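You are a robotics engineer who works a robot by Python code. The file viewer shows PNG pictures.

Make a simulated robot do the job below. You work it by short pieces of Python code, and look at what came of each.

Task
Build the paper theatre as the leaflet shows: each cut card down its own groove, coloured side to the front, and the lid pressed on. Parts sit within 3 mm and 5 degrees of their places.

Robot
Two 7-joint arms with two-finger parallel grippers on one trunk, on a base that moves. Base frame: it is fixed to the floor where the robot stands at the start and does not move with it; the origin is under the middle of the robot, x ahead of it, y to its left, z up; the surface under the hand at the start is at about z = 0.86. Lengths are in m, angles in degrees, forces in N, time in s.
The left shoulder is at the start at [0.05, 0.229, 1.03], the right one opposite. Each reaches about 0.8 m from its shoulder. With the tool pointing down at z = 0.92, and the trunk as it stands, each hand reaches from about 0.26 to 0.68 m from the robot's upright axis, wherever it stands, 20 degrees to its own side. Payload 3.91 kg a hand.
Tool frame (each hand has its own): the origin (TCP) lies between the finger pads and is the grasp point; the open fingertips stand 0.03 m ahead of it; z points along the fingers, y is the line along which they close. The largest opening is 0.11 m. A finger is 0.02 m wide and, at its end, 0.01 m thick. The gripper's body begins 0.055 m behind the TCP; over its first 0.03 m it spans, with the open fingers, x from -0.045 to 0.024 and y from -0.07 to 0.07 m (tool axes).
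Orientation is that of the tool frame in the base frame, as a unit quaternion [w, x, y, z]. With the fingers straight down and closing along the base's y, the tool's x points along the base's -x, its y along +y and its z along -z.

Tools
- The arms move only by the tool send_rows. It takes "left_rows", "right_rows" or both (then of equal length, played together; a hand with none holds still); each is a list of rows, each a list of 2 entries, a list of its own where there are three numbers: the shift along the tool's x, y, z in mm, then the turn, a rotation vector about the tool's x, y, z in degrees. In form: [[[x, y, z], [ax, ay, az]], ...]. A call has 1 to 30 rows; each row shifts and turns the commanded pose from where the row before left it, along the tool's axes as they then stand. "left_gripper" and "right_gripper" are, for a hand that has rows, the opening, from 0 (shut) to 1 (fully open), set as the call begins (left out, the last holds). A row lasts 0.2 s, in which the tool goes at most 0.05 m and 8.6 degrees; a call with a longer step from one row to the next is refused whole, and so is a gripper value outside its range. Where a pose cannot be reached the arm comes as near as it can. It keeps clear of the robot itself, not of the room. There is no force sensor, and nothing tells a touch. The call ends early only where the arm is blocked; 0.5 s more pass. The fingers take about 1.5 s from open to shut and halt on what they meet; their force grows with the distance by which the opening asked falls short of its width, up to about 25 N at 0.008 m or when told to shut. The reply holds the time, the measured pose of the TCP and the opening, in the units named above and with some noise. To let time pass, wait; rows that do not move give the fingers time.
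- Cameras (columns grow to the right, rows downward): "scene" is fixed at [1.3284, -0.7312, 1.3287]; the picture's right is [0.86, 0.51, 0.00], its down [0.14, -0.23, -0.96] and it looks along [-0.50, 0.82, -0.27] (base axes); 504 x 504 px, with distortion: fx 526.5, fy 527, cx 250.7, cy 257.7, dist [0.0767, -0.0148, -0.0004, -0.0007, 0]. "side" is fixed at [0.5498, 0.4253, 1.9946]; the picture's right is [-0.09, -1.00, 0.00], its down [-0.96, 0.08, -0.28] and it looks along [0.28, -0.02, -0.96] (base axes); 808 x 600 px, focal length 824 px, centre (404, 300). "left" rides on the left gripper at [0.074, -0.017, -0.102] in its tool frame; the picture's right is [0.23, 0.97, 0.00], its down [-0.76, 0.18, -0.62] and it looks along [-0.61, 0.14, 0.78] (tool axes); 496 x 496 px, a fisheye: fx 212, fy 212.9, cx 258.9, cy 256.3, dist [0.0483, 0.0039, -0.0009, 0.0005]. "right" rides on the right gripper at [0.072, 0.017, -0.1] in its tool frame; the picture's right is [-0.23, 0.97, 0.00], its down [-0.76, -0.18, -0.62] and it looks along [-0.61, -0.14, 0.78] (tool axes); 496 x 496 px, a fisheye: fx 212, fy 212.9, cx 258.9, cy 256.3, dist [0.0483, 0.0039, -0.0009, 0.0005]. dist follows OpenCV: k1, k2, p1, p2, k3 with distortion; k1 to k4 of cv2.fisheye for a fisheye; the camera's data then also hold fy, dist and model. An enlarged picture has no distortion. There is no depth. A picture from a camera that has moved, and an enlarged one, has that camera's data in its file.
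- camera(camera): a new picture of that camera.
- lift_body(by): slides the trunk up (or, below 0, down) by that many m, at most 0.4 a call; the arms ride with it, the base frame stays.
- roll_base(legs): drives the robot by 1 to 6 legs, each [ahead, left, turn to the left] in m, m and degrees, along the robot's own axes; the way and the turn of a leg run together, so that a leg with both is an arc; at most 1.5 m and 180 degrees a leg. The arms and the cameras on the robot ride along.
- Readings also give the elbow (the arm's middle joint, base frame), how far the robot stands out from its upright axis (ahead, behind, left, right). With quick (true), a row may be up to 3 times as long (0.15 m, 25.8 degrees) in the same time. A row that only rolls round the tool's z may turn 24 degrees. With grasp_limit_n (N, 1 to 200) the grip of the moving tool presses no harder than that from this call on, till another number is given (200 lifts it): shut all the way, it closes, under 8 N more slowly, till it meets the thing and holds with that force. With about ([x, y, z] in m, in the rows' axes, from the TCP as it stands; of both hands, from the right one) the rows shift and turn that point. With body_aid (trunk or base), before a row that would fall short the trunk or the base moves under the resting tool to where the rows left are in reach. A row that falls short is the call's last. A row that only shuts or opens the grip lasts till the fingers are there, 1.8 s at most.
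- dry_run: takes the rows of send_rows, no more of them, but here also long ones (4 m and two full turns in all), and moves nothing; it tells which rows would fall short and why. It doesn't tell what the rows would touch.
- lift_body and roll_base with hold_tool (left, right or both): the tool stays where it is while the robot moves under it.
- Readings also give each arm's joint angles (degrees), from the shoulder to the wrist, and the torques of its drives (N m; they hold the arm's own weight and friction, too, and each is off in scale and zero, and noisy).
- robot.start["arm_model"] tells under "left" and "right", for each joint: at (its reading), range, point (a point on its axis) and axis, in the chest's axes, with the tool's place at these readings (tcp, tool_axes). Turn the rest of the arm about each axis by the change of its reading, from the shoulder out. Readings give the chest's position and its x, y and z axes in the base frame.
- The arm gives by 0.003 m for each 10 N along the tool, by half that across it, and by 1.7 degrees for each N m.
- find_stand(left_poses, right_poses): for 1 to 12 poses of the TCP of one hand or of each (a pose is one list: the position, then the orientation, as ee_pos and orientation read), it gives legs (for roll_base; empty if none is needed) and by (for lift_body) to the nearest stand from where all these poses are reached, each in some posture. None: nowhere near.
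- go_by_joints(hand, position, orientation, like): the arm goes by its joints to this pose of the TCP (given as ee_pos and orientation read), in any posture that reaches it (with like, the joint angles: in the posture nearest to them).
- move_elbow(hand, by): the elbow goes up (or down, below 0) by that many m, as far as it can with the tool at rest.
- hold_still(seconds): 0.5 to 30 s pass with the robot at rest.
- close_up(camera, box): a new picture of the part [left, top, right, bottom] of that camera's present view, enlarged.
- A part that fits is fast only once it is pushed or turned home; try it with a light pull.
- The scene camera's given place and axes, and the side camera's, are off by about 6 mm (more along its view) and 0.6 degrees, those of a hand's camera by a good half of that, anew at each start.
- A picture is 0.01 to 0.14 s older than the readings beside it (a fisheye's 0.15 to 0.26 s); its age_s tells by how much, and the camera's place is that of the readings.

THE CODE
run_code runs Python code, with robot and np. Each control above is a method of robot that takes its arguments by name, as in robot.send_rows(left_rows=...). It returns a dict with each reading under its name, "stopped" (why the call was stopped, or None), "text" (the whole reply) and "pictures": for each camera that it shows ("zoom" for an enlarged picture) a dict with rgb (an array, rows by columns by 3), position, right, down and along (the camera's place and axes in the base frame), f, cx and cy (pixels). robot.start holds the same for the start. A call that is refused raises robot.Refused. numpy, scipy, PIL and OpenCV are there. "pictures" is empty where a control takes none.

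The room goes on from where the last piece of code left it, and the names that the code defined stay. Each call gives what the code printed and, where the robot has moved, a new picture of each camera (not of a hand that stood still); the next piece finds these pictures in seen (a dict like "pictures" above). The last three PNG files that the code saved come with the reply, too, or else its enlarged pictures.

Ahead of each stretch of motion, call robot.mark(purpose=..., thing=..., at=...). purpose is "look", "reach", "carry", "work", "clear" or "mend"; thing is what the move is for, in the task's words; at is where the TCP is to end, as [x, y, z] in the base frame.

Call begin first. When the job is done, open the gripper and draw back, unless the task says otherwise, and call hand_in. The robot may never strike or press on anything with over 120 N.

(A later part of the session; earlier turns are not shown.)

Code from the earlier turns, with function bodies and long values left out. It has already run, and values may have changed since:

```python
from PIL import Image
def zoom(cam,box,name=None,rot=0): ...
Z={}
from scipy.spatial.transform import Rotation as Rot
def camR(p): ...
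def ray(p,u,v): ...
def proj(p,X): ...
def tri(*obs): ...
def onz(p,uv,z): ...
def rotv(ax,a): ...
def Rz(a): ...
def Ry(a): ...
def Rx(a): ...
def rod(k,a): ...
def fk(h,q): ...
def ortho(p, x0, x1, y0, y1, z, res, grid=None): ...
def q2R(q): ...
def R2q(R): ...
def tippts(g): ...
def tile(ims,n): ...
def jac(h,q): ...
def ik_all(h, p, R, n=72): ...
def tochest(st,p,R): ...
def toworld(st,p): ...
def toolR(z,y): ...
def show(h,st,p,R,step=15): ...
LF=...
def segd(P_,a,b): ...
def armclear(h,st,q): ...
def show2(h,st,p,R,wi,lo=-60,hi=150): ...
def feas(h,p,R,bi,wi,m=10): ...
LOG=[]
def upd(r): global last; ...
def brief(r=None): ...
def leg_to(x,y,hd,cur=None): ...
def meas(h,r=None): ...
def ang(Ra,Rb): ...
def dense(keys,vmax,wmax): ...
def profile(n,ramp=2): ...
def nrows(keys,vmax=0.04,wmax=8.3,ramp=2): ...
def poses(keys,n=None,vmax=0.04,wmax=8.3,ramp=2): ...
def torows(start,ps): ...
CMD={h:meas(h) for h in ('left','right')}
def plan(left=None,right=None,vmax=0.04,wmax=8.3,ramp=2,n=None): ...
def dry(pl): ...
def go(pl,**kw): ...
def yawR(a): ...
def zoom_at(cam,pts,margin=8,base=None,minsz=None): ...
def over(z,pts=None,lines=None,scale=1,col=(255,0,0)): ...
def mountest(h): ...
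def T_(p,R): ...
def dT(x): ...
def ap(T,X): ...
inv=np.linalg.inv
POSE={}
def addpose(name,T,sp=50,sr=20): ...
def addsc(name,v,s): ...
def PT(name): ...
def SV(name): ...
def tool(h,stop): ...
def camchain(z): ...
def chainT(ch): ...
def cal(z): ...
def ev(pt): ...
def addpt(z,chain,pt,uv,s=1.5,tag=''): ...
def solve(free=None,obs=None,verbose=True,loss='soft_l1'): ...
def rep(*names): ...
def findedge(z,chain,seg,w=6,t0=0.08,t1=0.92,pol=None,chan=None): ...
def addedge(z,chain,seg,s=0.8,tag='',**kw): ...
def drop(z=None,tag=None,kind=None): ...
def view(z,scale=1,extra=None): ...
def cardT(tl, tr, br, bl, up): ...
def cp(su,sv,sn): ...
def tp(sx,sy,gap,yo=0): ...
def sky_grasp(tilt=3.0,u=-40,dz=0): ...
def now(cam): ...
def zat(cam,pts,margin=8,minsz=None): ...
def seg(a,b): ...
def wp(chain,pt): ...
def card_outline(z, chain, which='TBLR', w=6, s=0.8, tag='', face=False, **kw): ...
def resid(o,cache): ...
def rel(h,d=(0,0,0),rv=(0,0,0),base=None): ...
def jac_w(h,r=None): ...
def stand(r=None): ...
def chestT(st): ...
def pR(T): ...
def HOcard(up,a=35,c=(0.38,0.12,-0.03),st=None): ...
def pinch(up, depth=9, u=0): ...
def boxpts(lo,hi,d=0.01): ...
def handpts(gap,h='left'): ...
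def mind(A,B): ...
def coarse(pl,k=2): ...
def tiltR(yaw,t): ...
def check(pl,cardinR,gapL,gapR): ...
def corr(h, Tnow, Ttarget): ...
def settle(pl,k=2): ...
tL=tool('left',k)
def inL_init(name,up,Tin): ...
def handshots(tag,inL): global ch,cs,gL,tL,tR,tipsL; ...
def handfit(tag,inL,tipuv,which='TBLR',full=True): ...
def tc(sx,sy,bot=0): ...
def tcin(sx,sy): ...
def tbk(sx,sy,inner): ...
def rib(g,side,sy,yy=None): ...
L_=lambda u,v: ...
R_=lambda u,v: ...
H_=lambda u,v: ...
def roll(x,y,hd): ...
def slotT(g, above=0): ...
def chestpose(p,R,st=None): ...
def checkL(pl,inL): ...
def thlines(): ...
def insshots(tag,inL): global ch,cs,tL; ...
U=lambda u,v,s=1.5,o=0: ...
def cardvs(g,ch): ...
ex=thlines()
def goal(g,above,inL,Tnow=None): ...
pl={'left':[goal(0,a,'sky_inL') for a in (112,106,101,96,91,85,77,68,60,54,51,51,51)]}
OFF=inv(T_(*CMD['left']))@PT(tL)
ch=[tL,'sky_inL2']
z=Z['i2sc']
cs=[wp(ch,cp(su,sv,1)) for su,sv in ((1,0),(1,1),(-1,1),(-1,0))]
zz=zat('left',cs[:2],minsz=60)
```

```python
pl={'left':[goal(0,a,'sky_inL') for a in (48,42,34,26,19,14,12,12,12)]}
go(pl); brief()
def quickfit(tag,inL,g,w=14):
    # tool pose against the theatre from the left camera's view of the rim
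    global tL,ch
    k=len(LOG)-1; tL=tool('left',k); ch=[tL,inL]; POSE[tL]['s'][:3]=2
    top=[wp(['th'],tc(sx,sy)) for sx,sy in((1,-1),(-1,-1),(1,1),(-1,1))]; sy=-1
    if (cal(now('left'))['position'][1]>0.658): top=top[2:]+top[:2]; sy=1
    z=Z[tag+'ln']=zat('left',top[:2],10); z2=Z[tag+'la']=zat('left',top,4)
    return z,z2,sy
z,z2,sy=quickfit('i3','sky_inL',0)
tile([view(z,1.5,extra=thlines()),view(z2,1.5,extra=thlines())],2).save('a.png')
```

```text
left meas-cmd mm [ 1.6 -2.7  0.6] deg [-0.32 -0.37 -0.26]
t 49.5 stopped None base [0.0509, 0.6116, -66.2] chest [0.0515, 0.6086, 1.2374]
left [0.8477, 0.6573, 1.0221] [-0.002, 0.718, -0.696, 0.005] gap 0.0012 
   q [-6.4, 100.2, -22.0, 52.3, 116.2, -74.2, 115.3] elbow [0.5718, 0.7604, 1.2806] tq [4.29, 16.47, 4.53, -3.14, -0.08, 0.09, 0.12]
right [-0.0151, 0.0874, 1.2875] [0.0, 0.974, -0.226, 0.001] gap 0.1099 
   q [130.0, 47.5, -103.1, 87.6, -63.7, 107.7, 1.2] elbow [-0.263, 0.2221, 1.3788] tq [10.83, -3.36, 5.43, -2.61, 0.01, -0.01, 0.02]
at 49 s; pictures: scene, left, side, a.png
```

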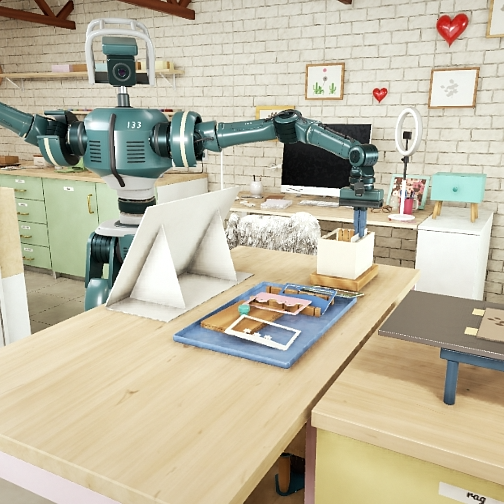

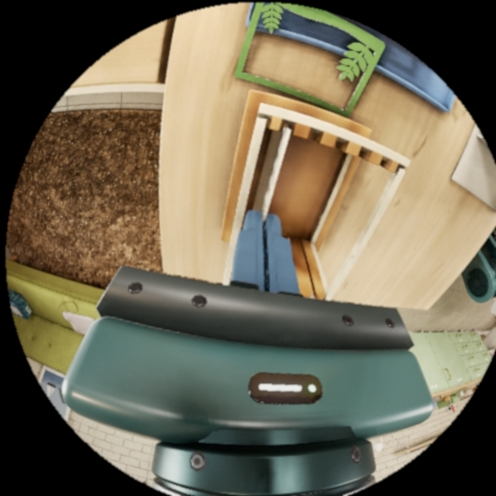

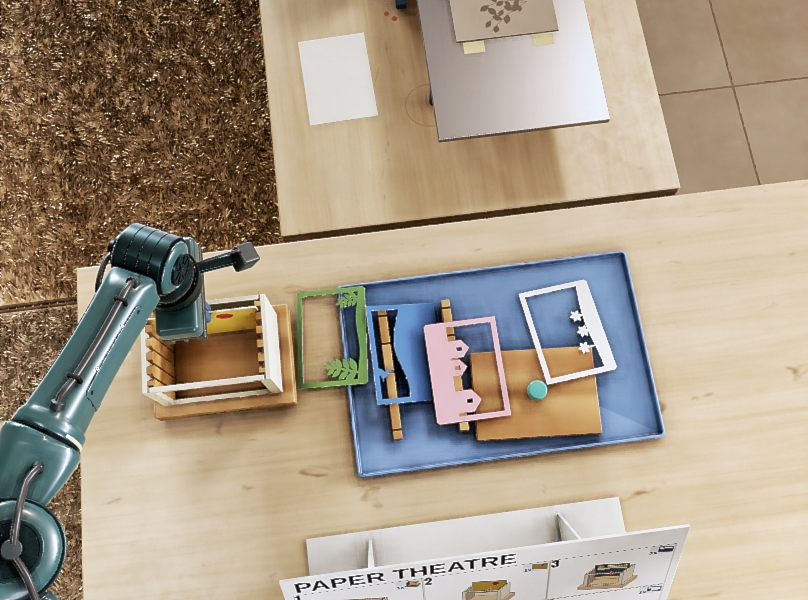

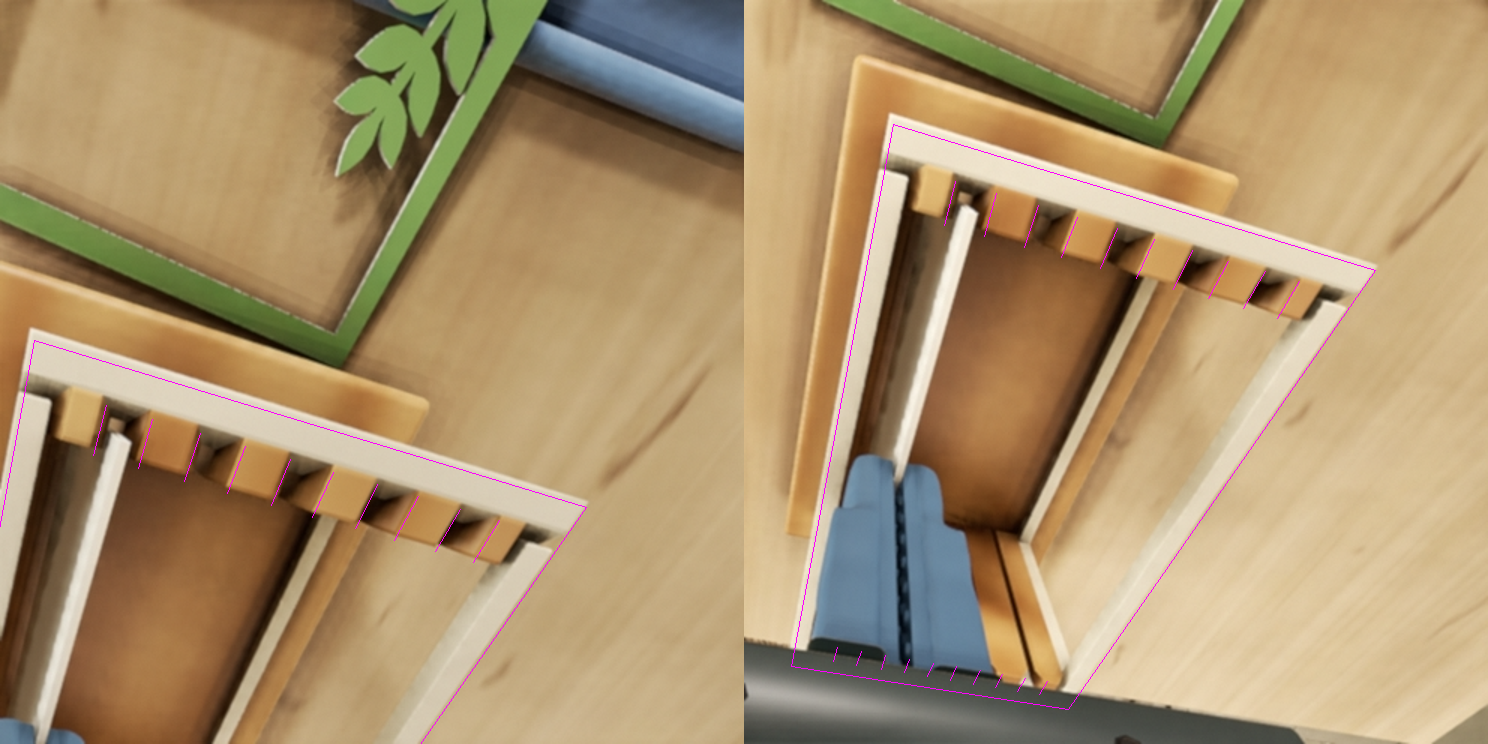

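```python
def rimfit(z,z2,sy,tag,ws=(11,4),free=None):
    for w in ws:
        drop(tag=tag+' rim')
        for zz in (z,z2):
            addedge(zz,['th'],seg(tc(1,sy),tc(-1,sy)),w=w,tag=tag+' rim near')
            addedge(zz,['th'],seg(tc(1,sy),tc(1,-sy)),w=w,t0=0.08,t1=0.6,tag=tag+' rim back',chan=[0,0,1])
            addedge(zz,['th'],seg(tc(-1,sy),tc(-1,-sy)),w=w,t0=0.1,t1=0.7,tag=tag+' rim front',chan=[0,0,1])
        solve(free=free or [tL],verbose=(w==ws[-1]))
rimfit(z,z2,sy,'i3'); rep(tL); cardvs(0,ch)
print('true-cmd now',(PT(tL)[:3,3]-CMD['left'][0])*1e3)
Tt=inv(PT('th'))@PT(tL); print('finger tip corners in theatre frame',(ap(Tt,[[0,-0.0107,0.03],[0,0.0107,0.03]])*1e3).round(2),'back wall inner',SV('ta')-SV('tbw'))
zs=zat('scene',[PT(tL)[:3,3]+[0,0,-0.03]],minsz=60)
tile([view(z2,1.5),view(zs,1.5)],2).save('a.png')
```

```text
rms 0.31 n 6
left@17 x [-1.45  1.57  0.63 -0.   -0.01 -0.21] sd [0.13 0.17 0.33 0.12 0.12 0.1 ] pos [0.8461 0.6587 1.0214]
card vs seat: bottom corners (u,v,n) mm [[-71.0, 11.8, -0.6], [68.4, 11.67, -0.71]] rot [ 0.49  0.04 -0.05]
true-cmd now [ 0.0352 -1.3125 -0.0496]
finger tip corners in theatre frame [[46.65 -0.    1.78]
 [25.26 -0.06  1.57]] back wall inner 49.1300046919586
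at 49 s; pictures: a.png
```

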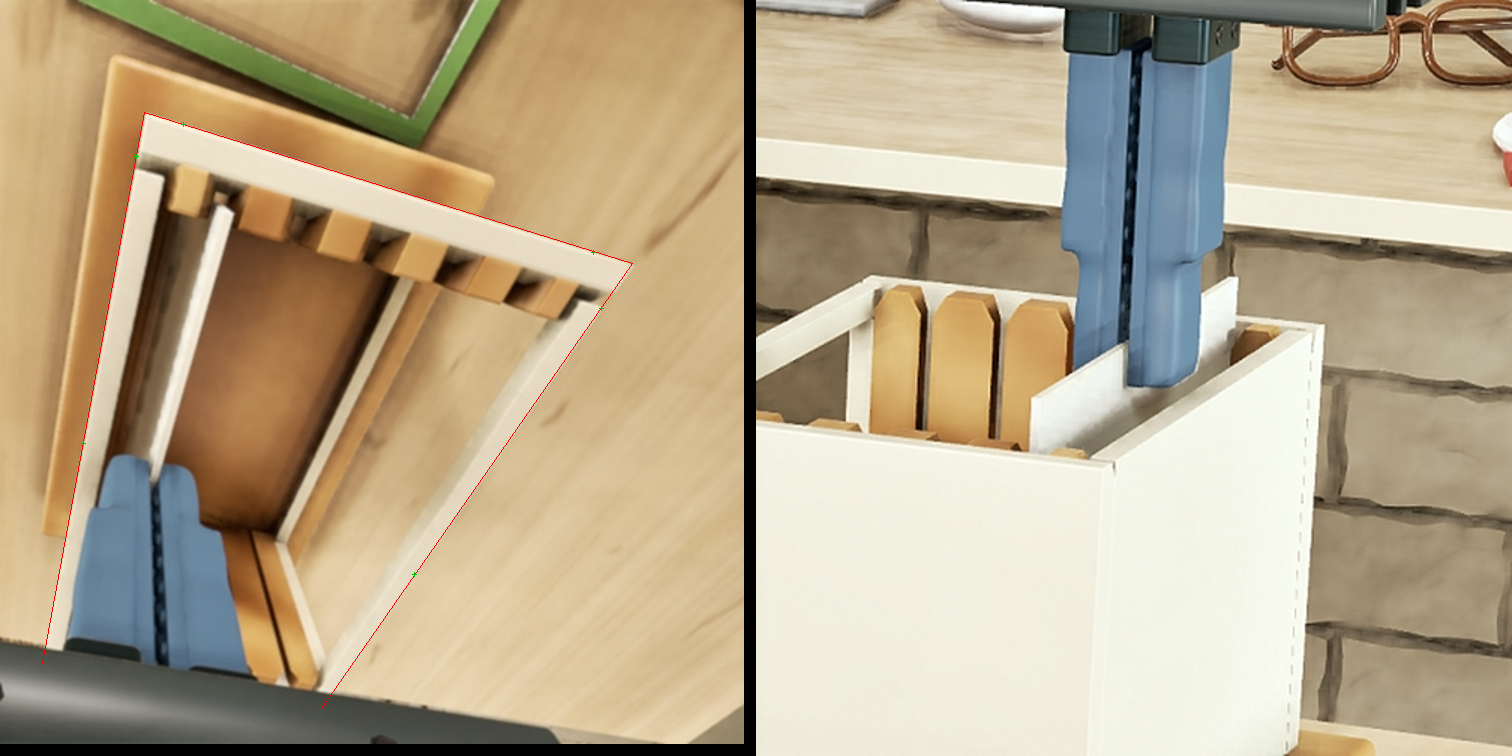

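```python
def down(dz,extra=(0,0,0)):
    p,R=CMD['left']; return (p+np.array([extra[0],extra[1],-dz])*1e-3,R)
def force(h,r0,r1=None):
    r1=r1 or last; J=jac_w(h,r1); dt=np.array(r1[h+'_joint torques'])-np.array(r0[h+'_joint torques'])
    w=1/np.array([.35,.4,.25,.25,.06,.06,.05]); return np.linalg.lstsq((-J[:3].T)*w[:,None],dt*w,rcond=None)[0].round(1),dt.round(2)
r0=last
robot.mark(purpose='work',thing='yellow sky card',at=down(11.7)[0].round(3).tolist())
go({'left':[down(z,(-0.3,0,0)) for z in (3,7,10,12,13.2,13.7,13.7,13.7)]}); brief(); print(force('left',r0))
z,z2,sy=quickfit('i4','sky_inL',0); rimfit(z,z2,sy,'i4'); cardvs(0,ch); print('true-cmd now',(PT(tL)[:3,3]-CMD['left'][0])*1e3)
boxS=[315,212,380,262]
zs4=zoom('scene',boxS); zs4['cam']='scene'; zs4['stop']=len(LOG)-1
Tc=slotT(0); ol=[ap(Tc,ev(cp(su,sv,1))) for su,sv in ((1,0),(1,1),(-1,1),(-1,0),(1,0))]
zd=zoom('side',[135,285,285,400]); zd['cam']='side'; zd['stop']=0
view(zs4,2).save('a.png'); view(zd,1.5,extra=[ol]).save('b.png')
```

```text
left meas-cmd mm [ 1.3 -2.7  3.4] deg [-0.32 -0.37 -0.26]
t 51.1 stopped None base [0.0509, 0.6116, -66.2] chest [0.0507, 0.6084, 1.2381]
left [0.8471, 0.6573, 1.0112] [-0.002, 0.718, -0.696, 0.005] gap 0.0013 
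   q [-8.5, 98.2, -18.7, 51.5, 114.1, -73.9, 115.4] elbow [0.5691, 0.7584, 1.2703] tq [3.13, 14.3, 3.5, -2.24, -0.15, 0.32, 0.06]
right [-0.0157, 0.0879, 1.2869] [0.0, 0.974, -0.226, 0.001] gap 0.1099 
   q [130.0, 47.5, -103.1, 87.6, -63.7, 107.7, 1.2] elbow [-0.263, 0.2221, 1.3788] tq [10.81, -3.27, 5.44, -2.52, 0.01, -0.02, 0.02]
(array([-1.2,  0.3,  5.4]), array([-1.16, -2.17, -1.03,  0.9 , -0.07,  0.23, -0.06]))
  no edge i4 rim back
rms 0.32 n 6
card vs seat: bottom corners (u,v,n) mm [[-70.96, -0.33, -0.94], [68.44, -0.48, -1.14]] rot [ 0.5   0.08 -0.06]
true-cmd now [ 0.7071 -1.3561  1.5045]
at 51 s; pictures: scene, left, side, a.png, b.png
```

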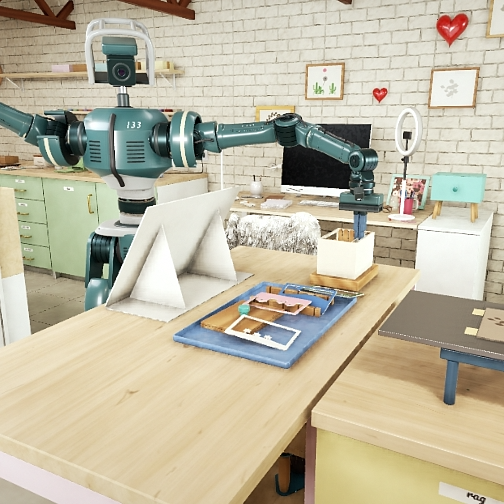

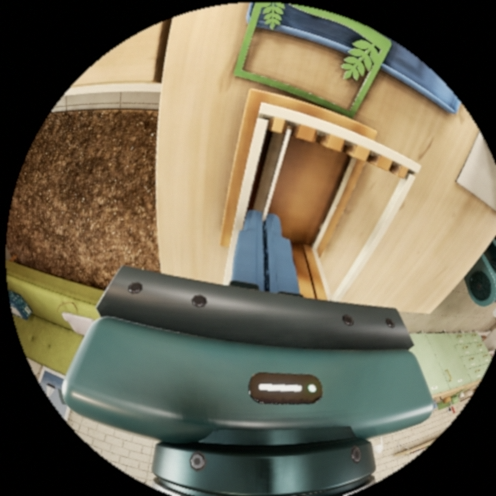

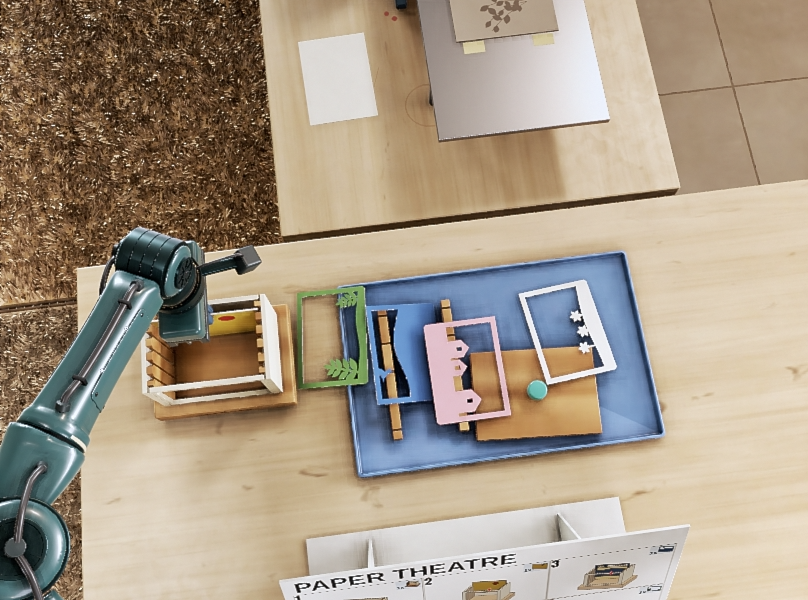

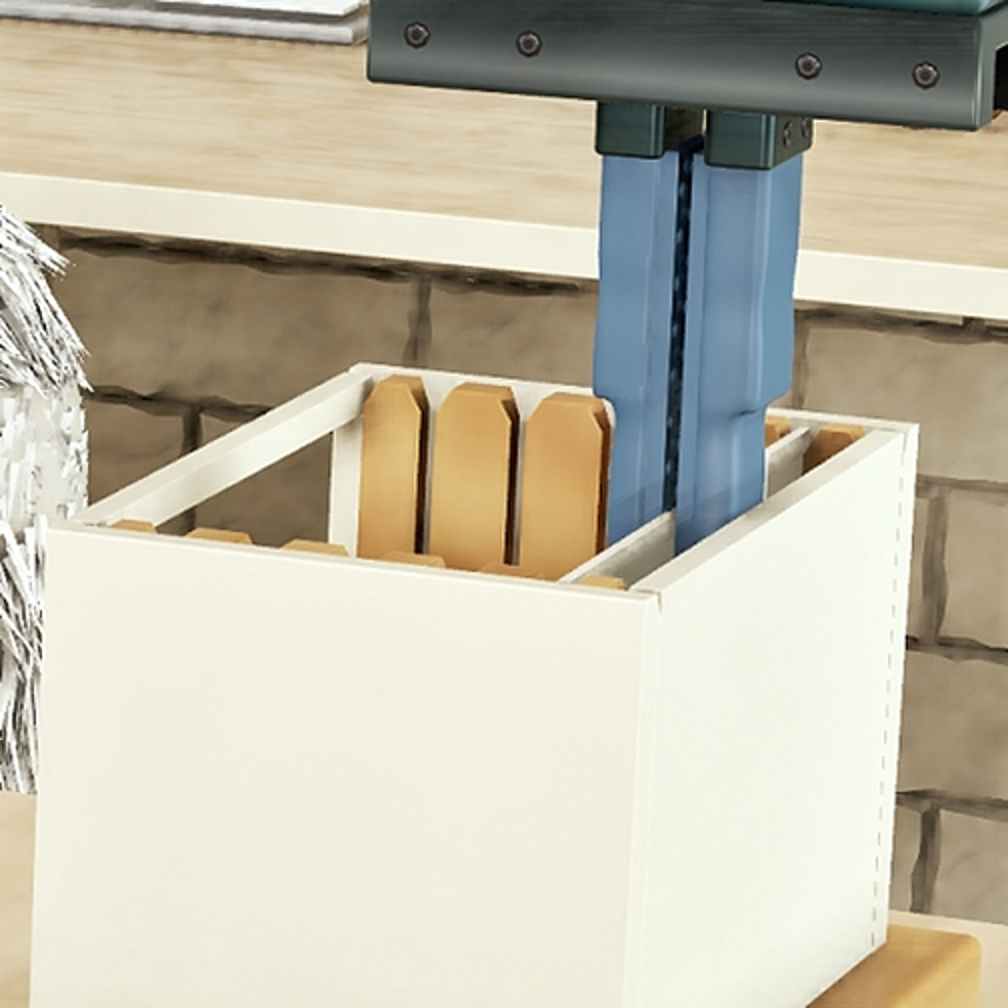

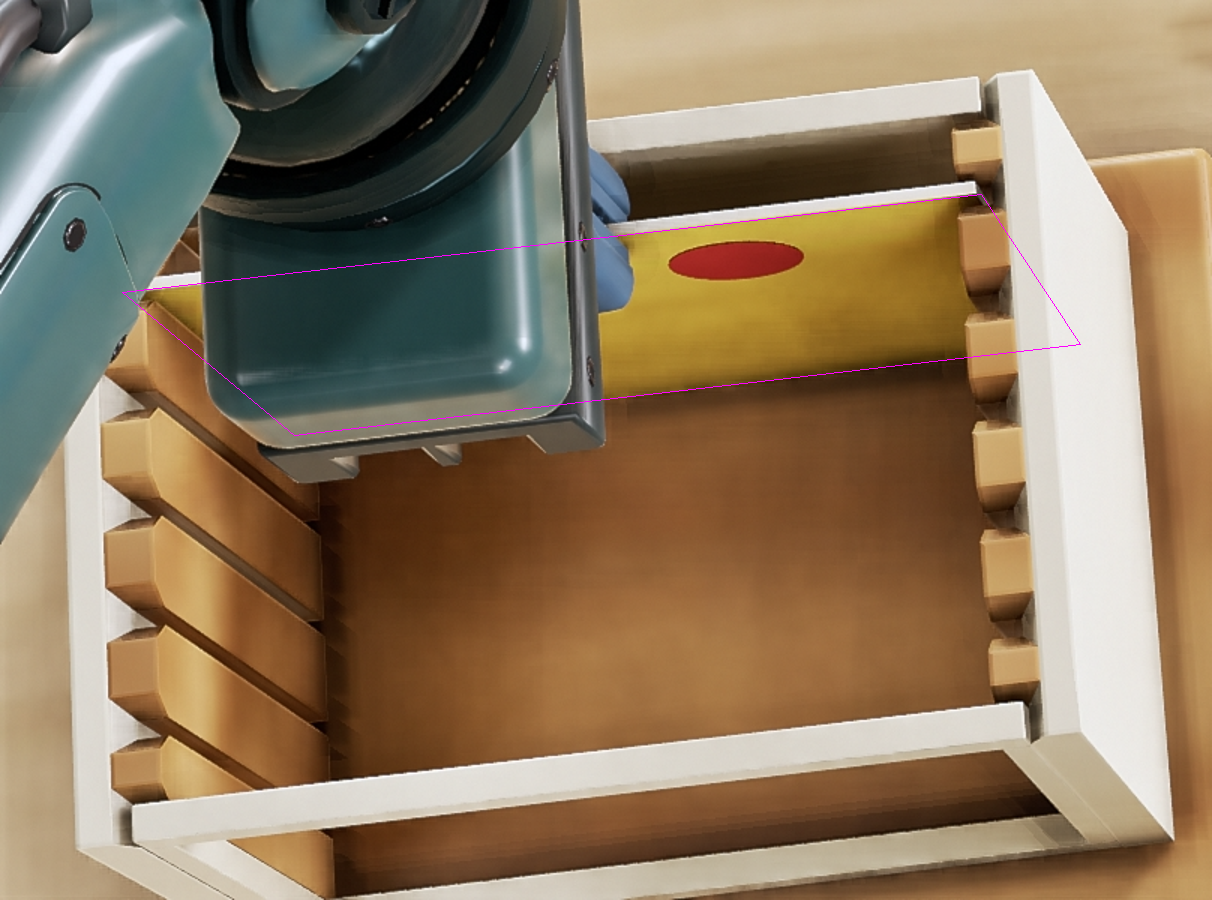

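```python
rP=last
go({'left':[down(-z) for z in (1.5,3.0,3.0,3.0)]}); brief(); print(force('left',r0))
z,z2,sy=quickfit('i5','sky_inL',0); rimfit(z,z2,sy,'i5'); cardvs(0,ch); print('true-cmd now',(PT(tL)[:3,3]-CMD['left'][0])*1e3)
zs5=zoom('scene',boxS)
tile([Image.fromarray(a['rgb']).crop((230,170,480,330)).resize((750,480),Image.BICUBIC) for a in (zs4,zs5)],2).save('a.png')
```

```text
left meas-cmd mm [ 2.4 -1.8  0.7] deg [-0.32 -0.37 -0.1 ]
t 52.0 stopped None base [0.0509, 0.6117, -66.2] chest [0.0515, 0.6089, 1.2387]
left [0.8482, 0.6582, 1.0115] [-0.002, 0.719, -0.695, 0.005] gap 0.0012 
   q [-7.3, 98.8, -20.8, 52.2, 115.0, -73.4, 115.6] elbow [0.5727, 0.758, 1.2767] tq [3.83, 16.02, 4.0, -2.89, -0.23, -0.03, 0.06]
right [-0.0142, 0.0869, 1.2899] [0.0, 0.974, -0.226, 0.001] gap 0.1099 
   q [130.0, 47.5, -103.1, 87.6, -63.7, 107.7, 1.2] elbow [-0.263, 0.2221, 1.3788] tq [11.2, -3.95, 5.49, -2.57, 0.01, -0.03, 0.03]
(array([ 0.3, -0.9,  1.1]), array([-0.46, -0.45, -0.53,  0.25, -0.15, -0.12, -0.06]))
  no edge i5 rim back
  no edge i5 rim back
rms 0.23 n 5
card vs seat: bottom corners (u,v,n) mm [[-71.0, -0.37, -0.31], [68.4, -0.51, -0.54]] rot [ 0.5   0.09 -0.06]
true-cmd now [ 0.0894 -1.3275 -1.5299]
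at 52 s; pictures: scene, side, a.png
```

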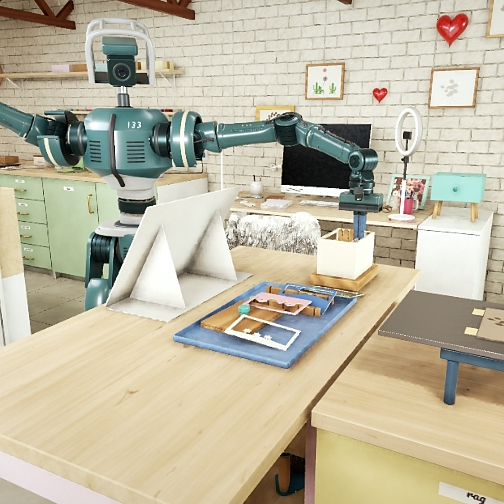

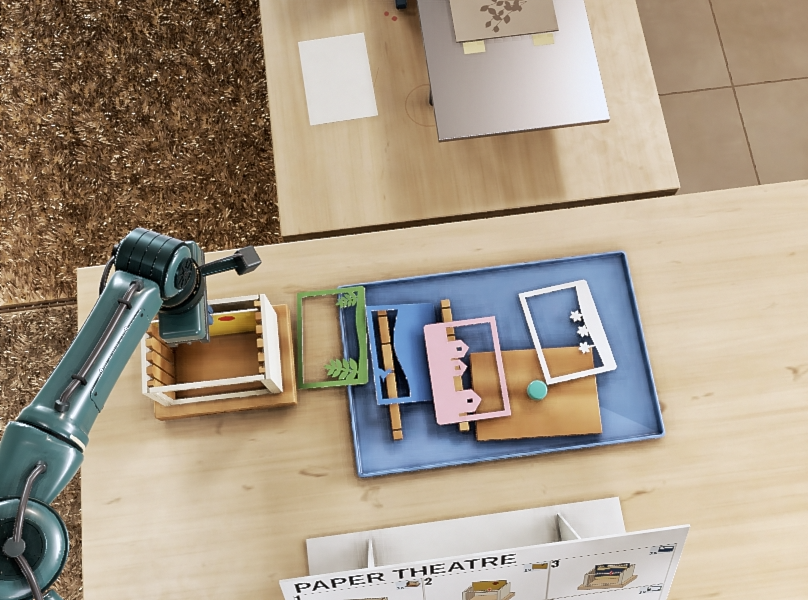

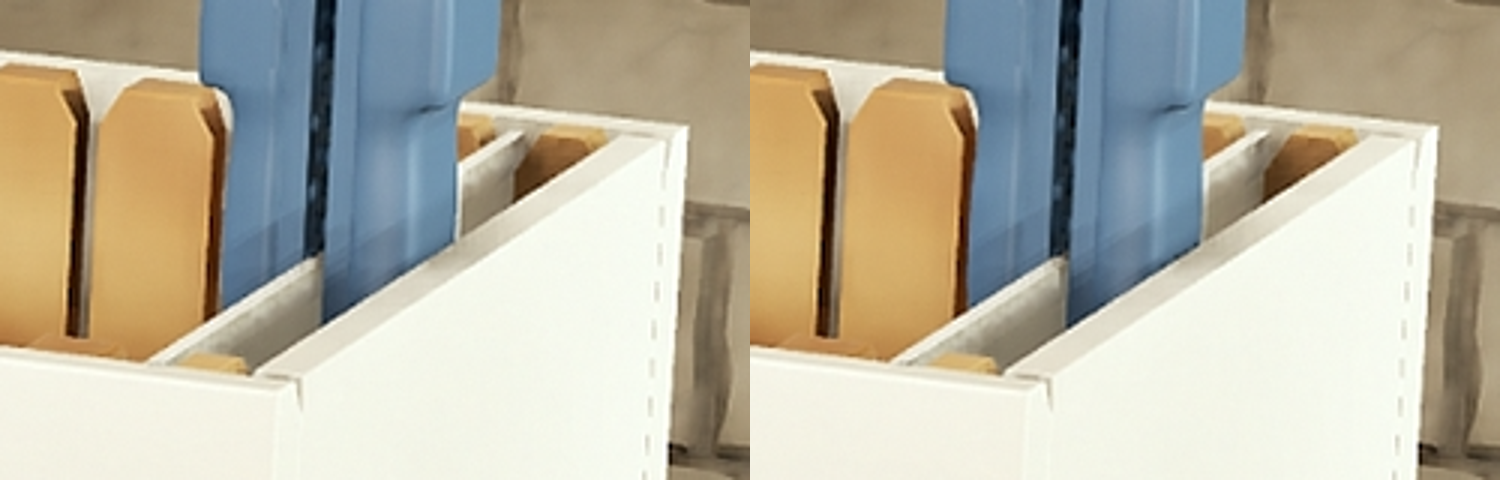

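```python
go({'left':[down(-z) for z in (1.2,2.0,2.0,2.0)]}); brief(); print(force('left',r0))
z,z2,sy=quickfit('i6','sky_inL',0); rimfit(z,z2,sy,'i6'); cardvs(0,ch); print('true-cmd now',(PT(tL)[:3,3]-CMD['left'][0])*1e3)
zs6=zoom('scene',boxS)
tile([Image.fromarray(a['rgb']).crop((230,170,480,330)).resize((750,480),Image.BICUBIC) for a in (zs4,zs6)],2).save('a.png')
```

```text
left meas-cmd mm [ 1.6 -1.6 -1.8] deg [-0.33 -0.05  0.06]
t 52.9 stopped None base [0.0509, 0.6116, -66.2] chest [0.0517, 0.6088, 1.2387]
left [0.8474, 0.6584, 1.011] [0.0, 0.72, -0.694, 0.003] gap 0.0012 
   q [-7.4, 98.8, -20.4, 52.0, 114.9, -74.0, 115.4] elbow [0.5723, 0.7575, 1.2747] tq [3.69, 17.41, 3.92, -2.73, -0.35, -0.23, 0.12]
right [-0.014, 0.0869, 1.2899] [0.0, 0.974, -0.226, 0.001] gap 0.1099 
   q [130.0, 47.4, -103.1, 87.6, -63.7, 107.7, 1.2] elbow [-0.263, 0.2221, 1.3788] tq [10.94, -3.41, 5.35, -2.49, -0.01, -0.03, 0.02]
(array([ 1.2, -1.8, -0.7]), array([-0.6 ,  0.94, -0.61,  0.41, -0.27, -0.32,  0.  ]))
  no edge i6 rim back
rms 0.1 n 6
card vs seat: bottom corners (u,v,n) mm [[-71.04, 1.01, 0.52], [68.36, 0.88, 0.21]] rot [ 0.17  0.13 -0.05]
true-cmd now [-0.0112 -1.282  -2.1366]
at 53 s; pictures: scene, side, a.png
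```

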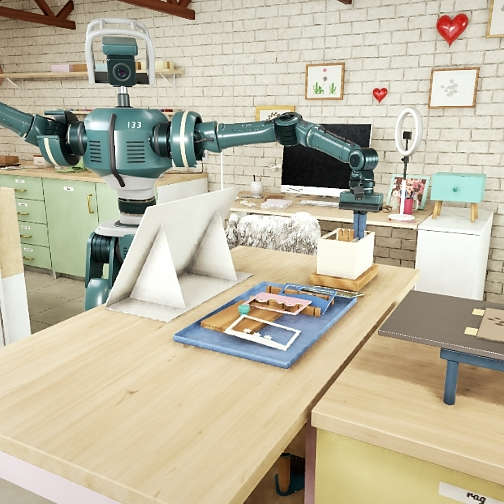

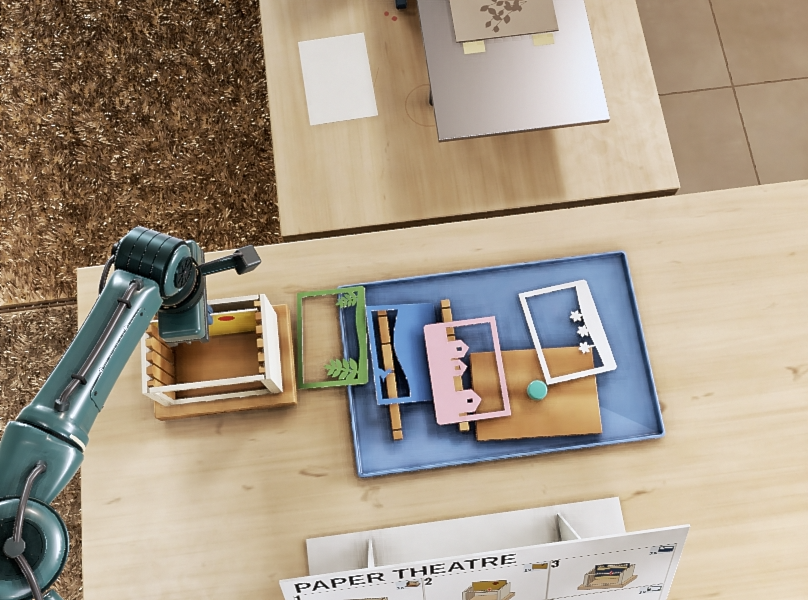

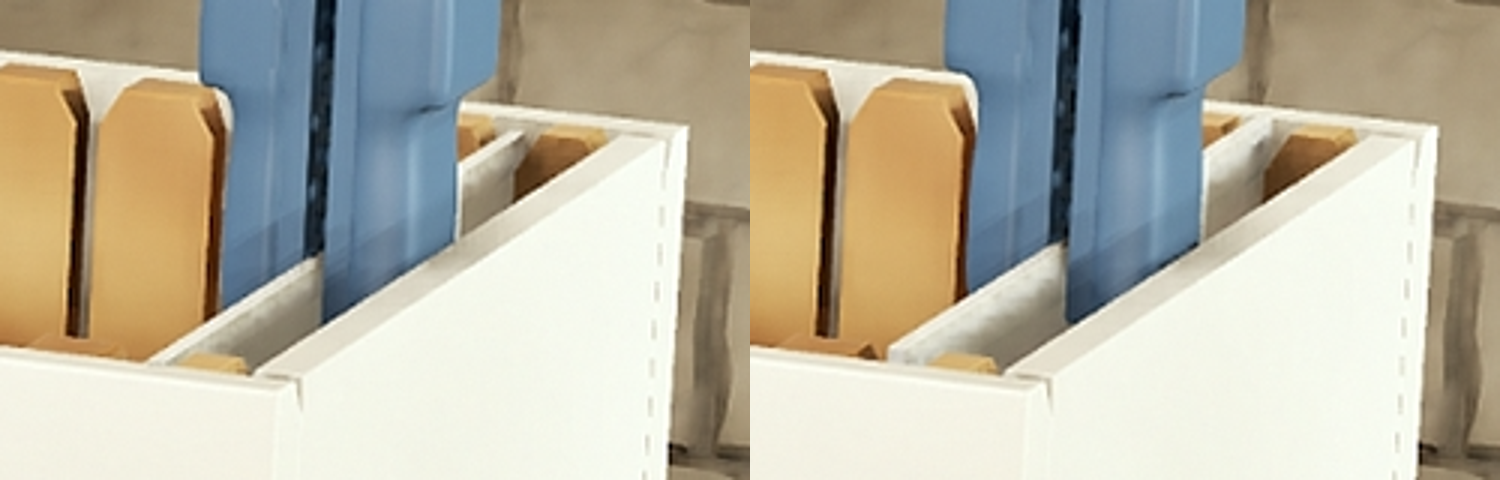

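```python
base=CMD['left']     # the seat is reached at about 3.1 mm below this command when going down
def at(dz,ex=(0,0)): return (base[0]+np.array([ex[0],ex[1],dz])*1e-3,base[1])
robot.mark(purpose='work',thing='yellow sky card',at=at(-3)[0].round(3).tolist())
ex=(-0.2,-0.5)
go({'left':[at(z,ex) for z in (4,9,11,9,4,-1,-4,-6.5,-8.3,-8.3,-8.3,-8.3)]}); brief(); print(force('left',r0))
z,z2,sy=quickfit('i7','sky_inL',0); rimfit(z,z2,sy,'i7'); cardvs(0,ch); print('true-cmd now',(PT(tL)[:3,3]-CMD['left'][0])*1e3)
zs7=zoom('scene',boxS)
tile([Image.fromarray(a['rgb']).crop((230,170,480,330)).resize((750,480),Image.BICUBIC) for a in (zs4,zs7)],2).save('a.png')
```

```text
left meas-cmd mm [ 3.  -3.1  6.4] deg [-0.16 -0.21 -0.1 ]
t 55.4 stopped None base [0.0509, 0.6117, -66.2] chest [0.0494, 0.6089, 1.2387]
left [0.8486, 0.6564, 1.0109] [-0.002, 0.719, -0.695, 0.003] gap 0.0013 
   q [-10.0, 97.2, -15.4, 50.8, 112.0, -75.1, 115.7] elbow [0.5718, 0.7593, 1.2674] tq [2.32, 12.12, 3.01, -1.0, 0.07, 0.45, 0.06]
right [-0.0171, 0.0891, 1.288] [0.0, 0.974, -0.226, 0.002] gap 0.1099 
   q [130.0, 47.5, -103.1, 87.7, -63.7, 107.7, 1.3] elbow [-0.263, 0.2221, 1.3788] tq [11.31, -3.4, 5.41, -2.72, 0.02, 0.02, 0.0]
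(array([-1.3,  1.8, 10. ]), array([-1.97, -4.35, -1.52,  2.14,  0.15,  0.36, -0.06]))
  no edge i7 rim back
rms 0.09 n 6
card vs seat: bottom corners (u,v,n) mm [[-70.26, -0.36, -0.88], [69.14, -0.89, -0.87]] rot [ 0.34 -0.   -0.22]
true-cmd now [ 1.103  -1.8831  4.5867]
at 55 s; pictures: scene, side, a.png
```

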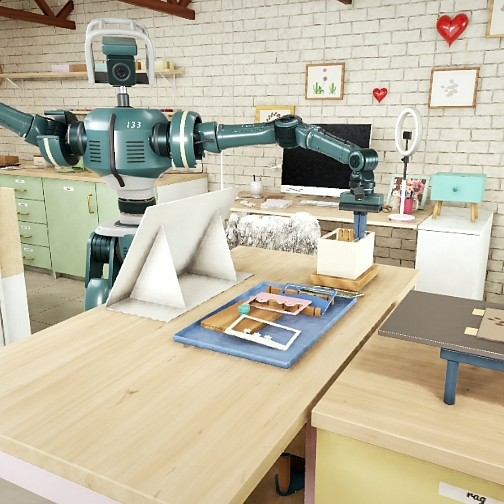

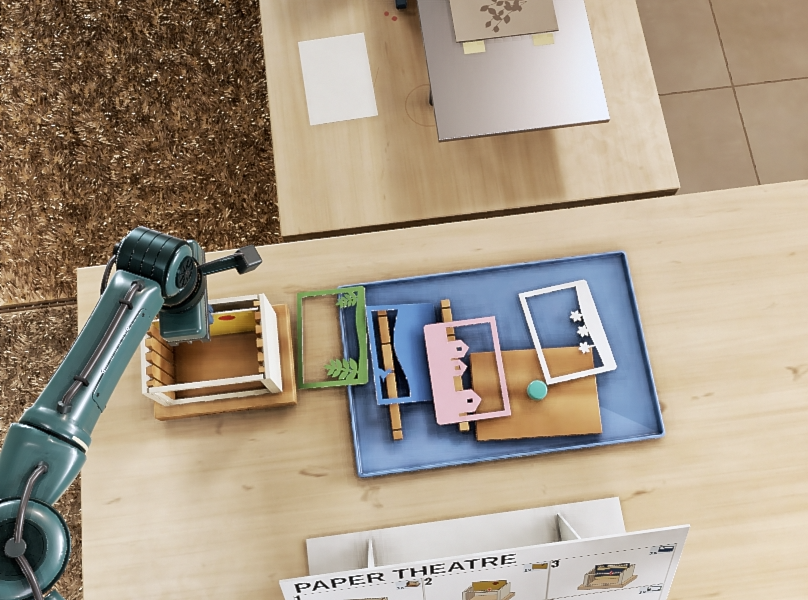

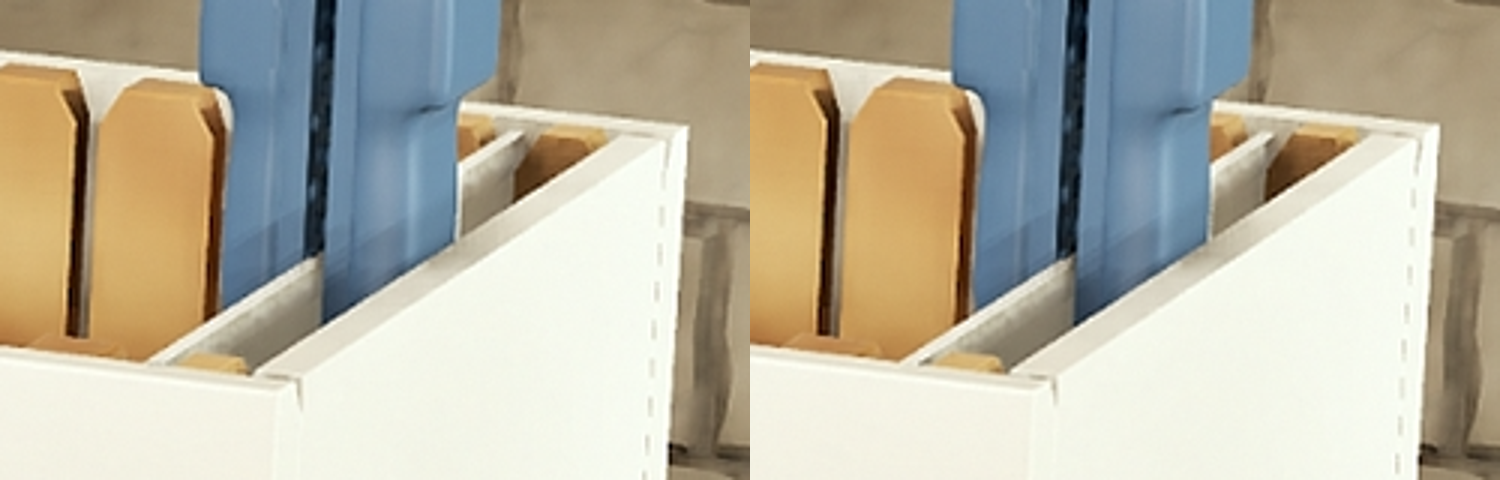

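```python
go({'left':[at(z,ex) for z in (-5,-2,-0.5,0,0,0)]}); brief(); print(force('left',r0))
z,z2,sy=quickfit('i8','sky_inL',0); rimfit(z,z2,sy,'i8'); cardvs(0,ch); print('true-cmd now',(PT(tL)[:3,3]-CMD['left'][0])*1e3)
zs8=zoom('scene',boxS)
tile([Image.fromarray(a['rgb']).crop((230,170,480,330)).resize((750,480),Image.BICUBIC) for a in (zs4,zs8)],2).save('a.png')
```

```text
left meas-cmd mm [ 2.  -1.6  0.8] deg [-0.17 -0.04 -0.1 ]
t 56.7 stopped None base [0.0509, 0.6117, -66.2] chest [0.0515, 0.6092, 1.2381]
left [0.8476, 0.6579, 1.0136] [-0.001, 0.719, -0.695, 0.002] gap 0.0012 
   q [-7.0, 98.6, -20.0, 52.0, 114.0, -74.5, 115.8] elbow [0.5728, 0.7603, 1.2759] tq [4.07, 16.88, 4.53, -2.6, 0.08, -0.05, 0.03]
right [-0.0148, 0.0884, 1.2891] [0.0, 0.974, -0.226, 0.001] gap 0.1099 
   q [130.0, 47.5, -103.1, 87.7, -63.7, 107.7, 1.3] elbow [-0.263, 0.2221, 1.3788] tq [10.87, -3.43, 5.41, -2.41, -0.01, -0.04, 0.02]
(array([ 1.1,  0.5, -0.4]), array([-0.22,  0.41,  0.  ,  0.54,  0.16, -0.14, -0.09]))
  no edge i8 rim back
  no edge i8 rim back
rms 0.14 n 5
card vs seat: bottom corners (u,v,n) mm [[-70.94, 2.29, 0.38], [68.46, 1.75, 0.44]] rot [ 0.18 -0.02 -0.22]
true-cmd now [ 0.1422 -1.2437 -1.0709]
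at 57 s; pictures: scene, left, side, a.png
```

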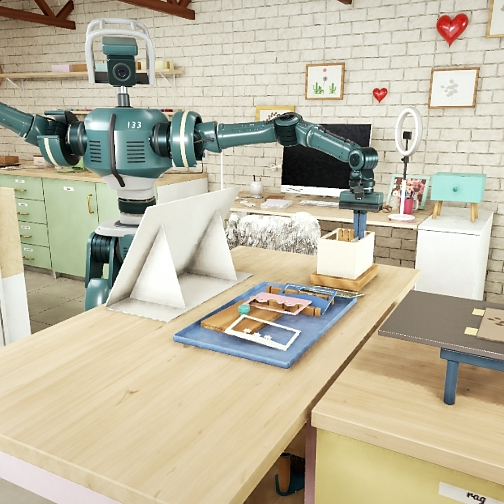

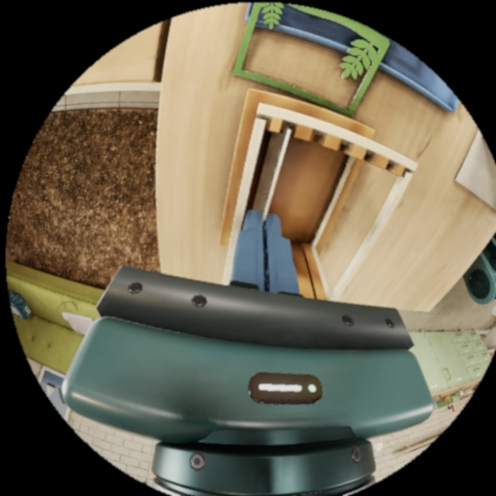

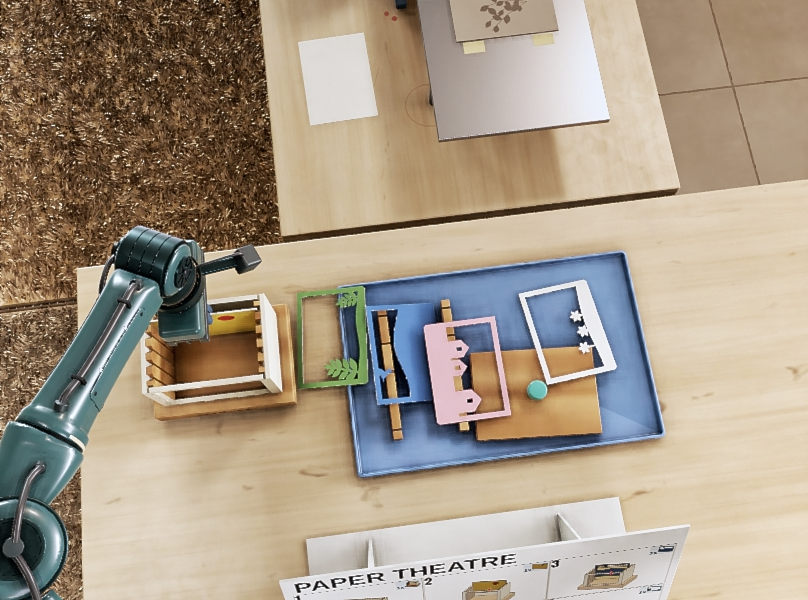

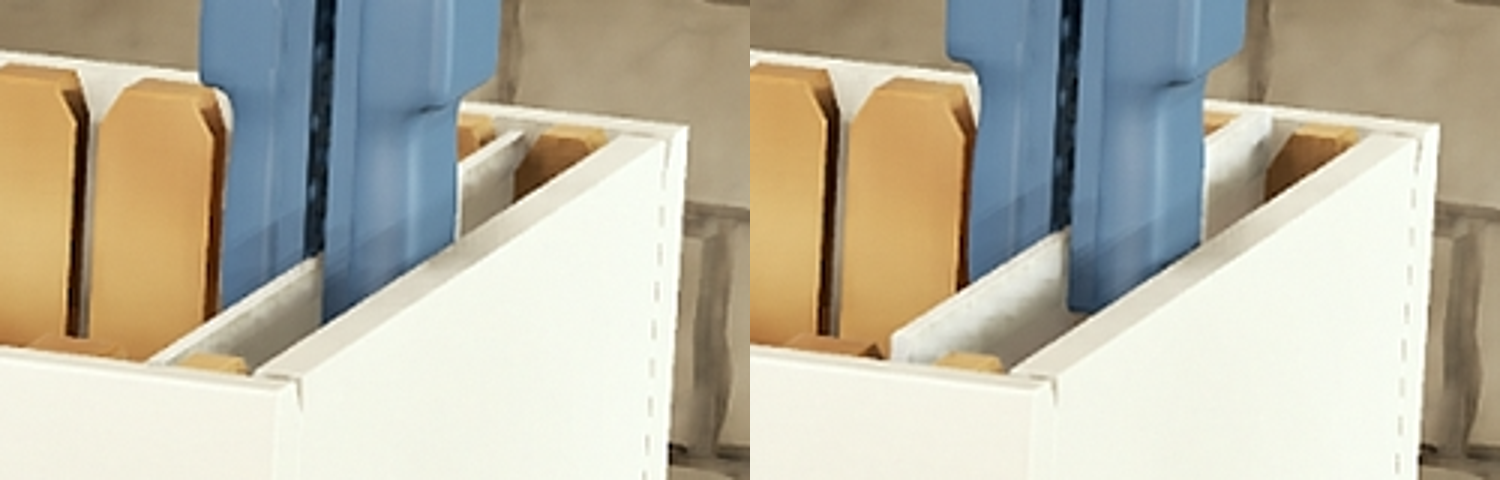

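```python
go({'left':[at(z,ex) for z in (-2,-3.6,-4.2)]})
def standbyL(st=None): return pR(HOcard(-1,40,(0.38,0.14,-0.03),st)@pinch(-1,depth=-45))
def retreat(yawkeys):
    p,R=CMD['left']; SB=standbyL()
    robot.mark(purpose='clear',thing=THING,at=SB[0].round(3).tolist())
    a=[(p,R)]*2+[(p+[0,0,z*1e-3],R) for z in (5,16,34)]
    keys=[a[-1],(p+[-0.012,-0.01,0.08],R)]+yawkeys+[SB]
    keys=[(np.array(k[0],float),k[1]) for k in keys]
    n=nrows(keys); return {'left':a+poses(keys,n)}
THING='yellow sky card'
pl=retreat([([0.72,0.52,1.19],yawR(125)),([0.52,0.38,1.27],yawR(55)@Rx(18))])
print(min(mind(ap(T_(p,R),handpts(0.005)),LF) for p,R in pl['left']))
if dry(pl)['text']=='every row is in reach': go(pl,left_gripper=0.044); brief()
zd=zoom('side',[135,285,285,400]); zd['cam']='side'; zd['stop']=0
view(zd,1.5,extra=[ol]+thlines()[:1]).save('b.png')
```

```text
left meas-cmd mm [ 2.5 -1.6  1.7] deg [-0.17 -0.04 -0.1 ]
0.10096094812668621
29 rows: every row is in reach
left meas-cmd mm [-1.2 -2.2 -0.1] deg [-0.03  0.06  0.01]
t 64.0 stopped None base [0.0509, 0.6117, -66.2] chest [0.0512, 0.609, 1.2375]
left [0.4048, 0.348, 1.3039] [-0.187, 0.513, 0.787, -0.287] gap 0.004 
   q [-20.5, 121.4, 41.6, 103.8, 156.6, -76.5, 31.4] elbow [0.5449, 0.6944, 1.3953] tq [7.84, 6.39, 5.49, -3.23, 0.59, 0.27, 0.1]
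right [-0.0148, 0.0881, 1.2885] [0.0, 0.974, -0.226, 0.001] gap 0.1099 
   q [130.0, 47.6, -103.1, 87.8, -63.7, 107.6, 1.3] elbow [-0.2659, 0.2199, 1.3775] tq [10.98, -3.35, 5.42, -2.48, 0.02, -0.03, 0.02]
at 64 s; pictures: scene, left, side, b.png
```

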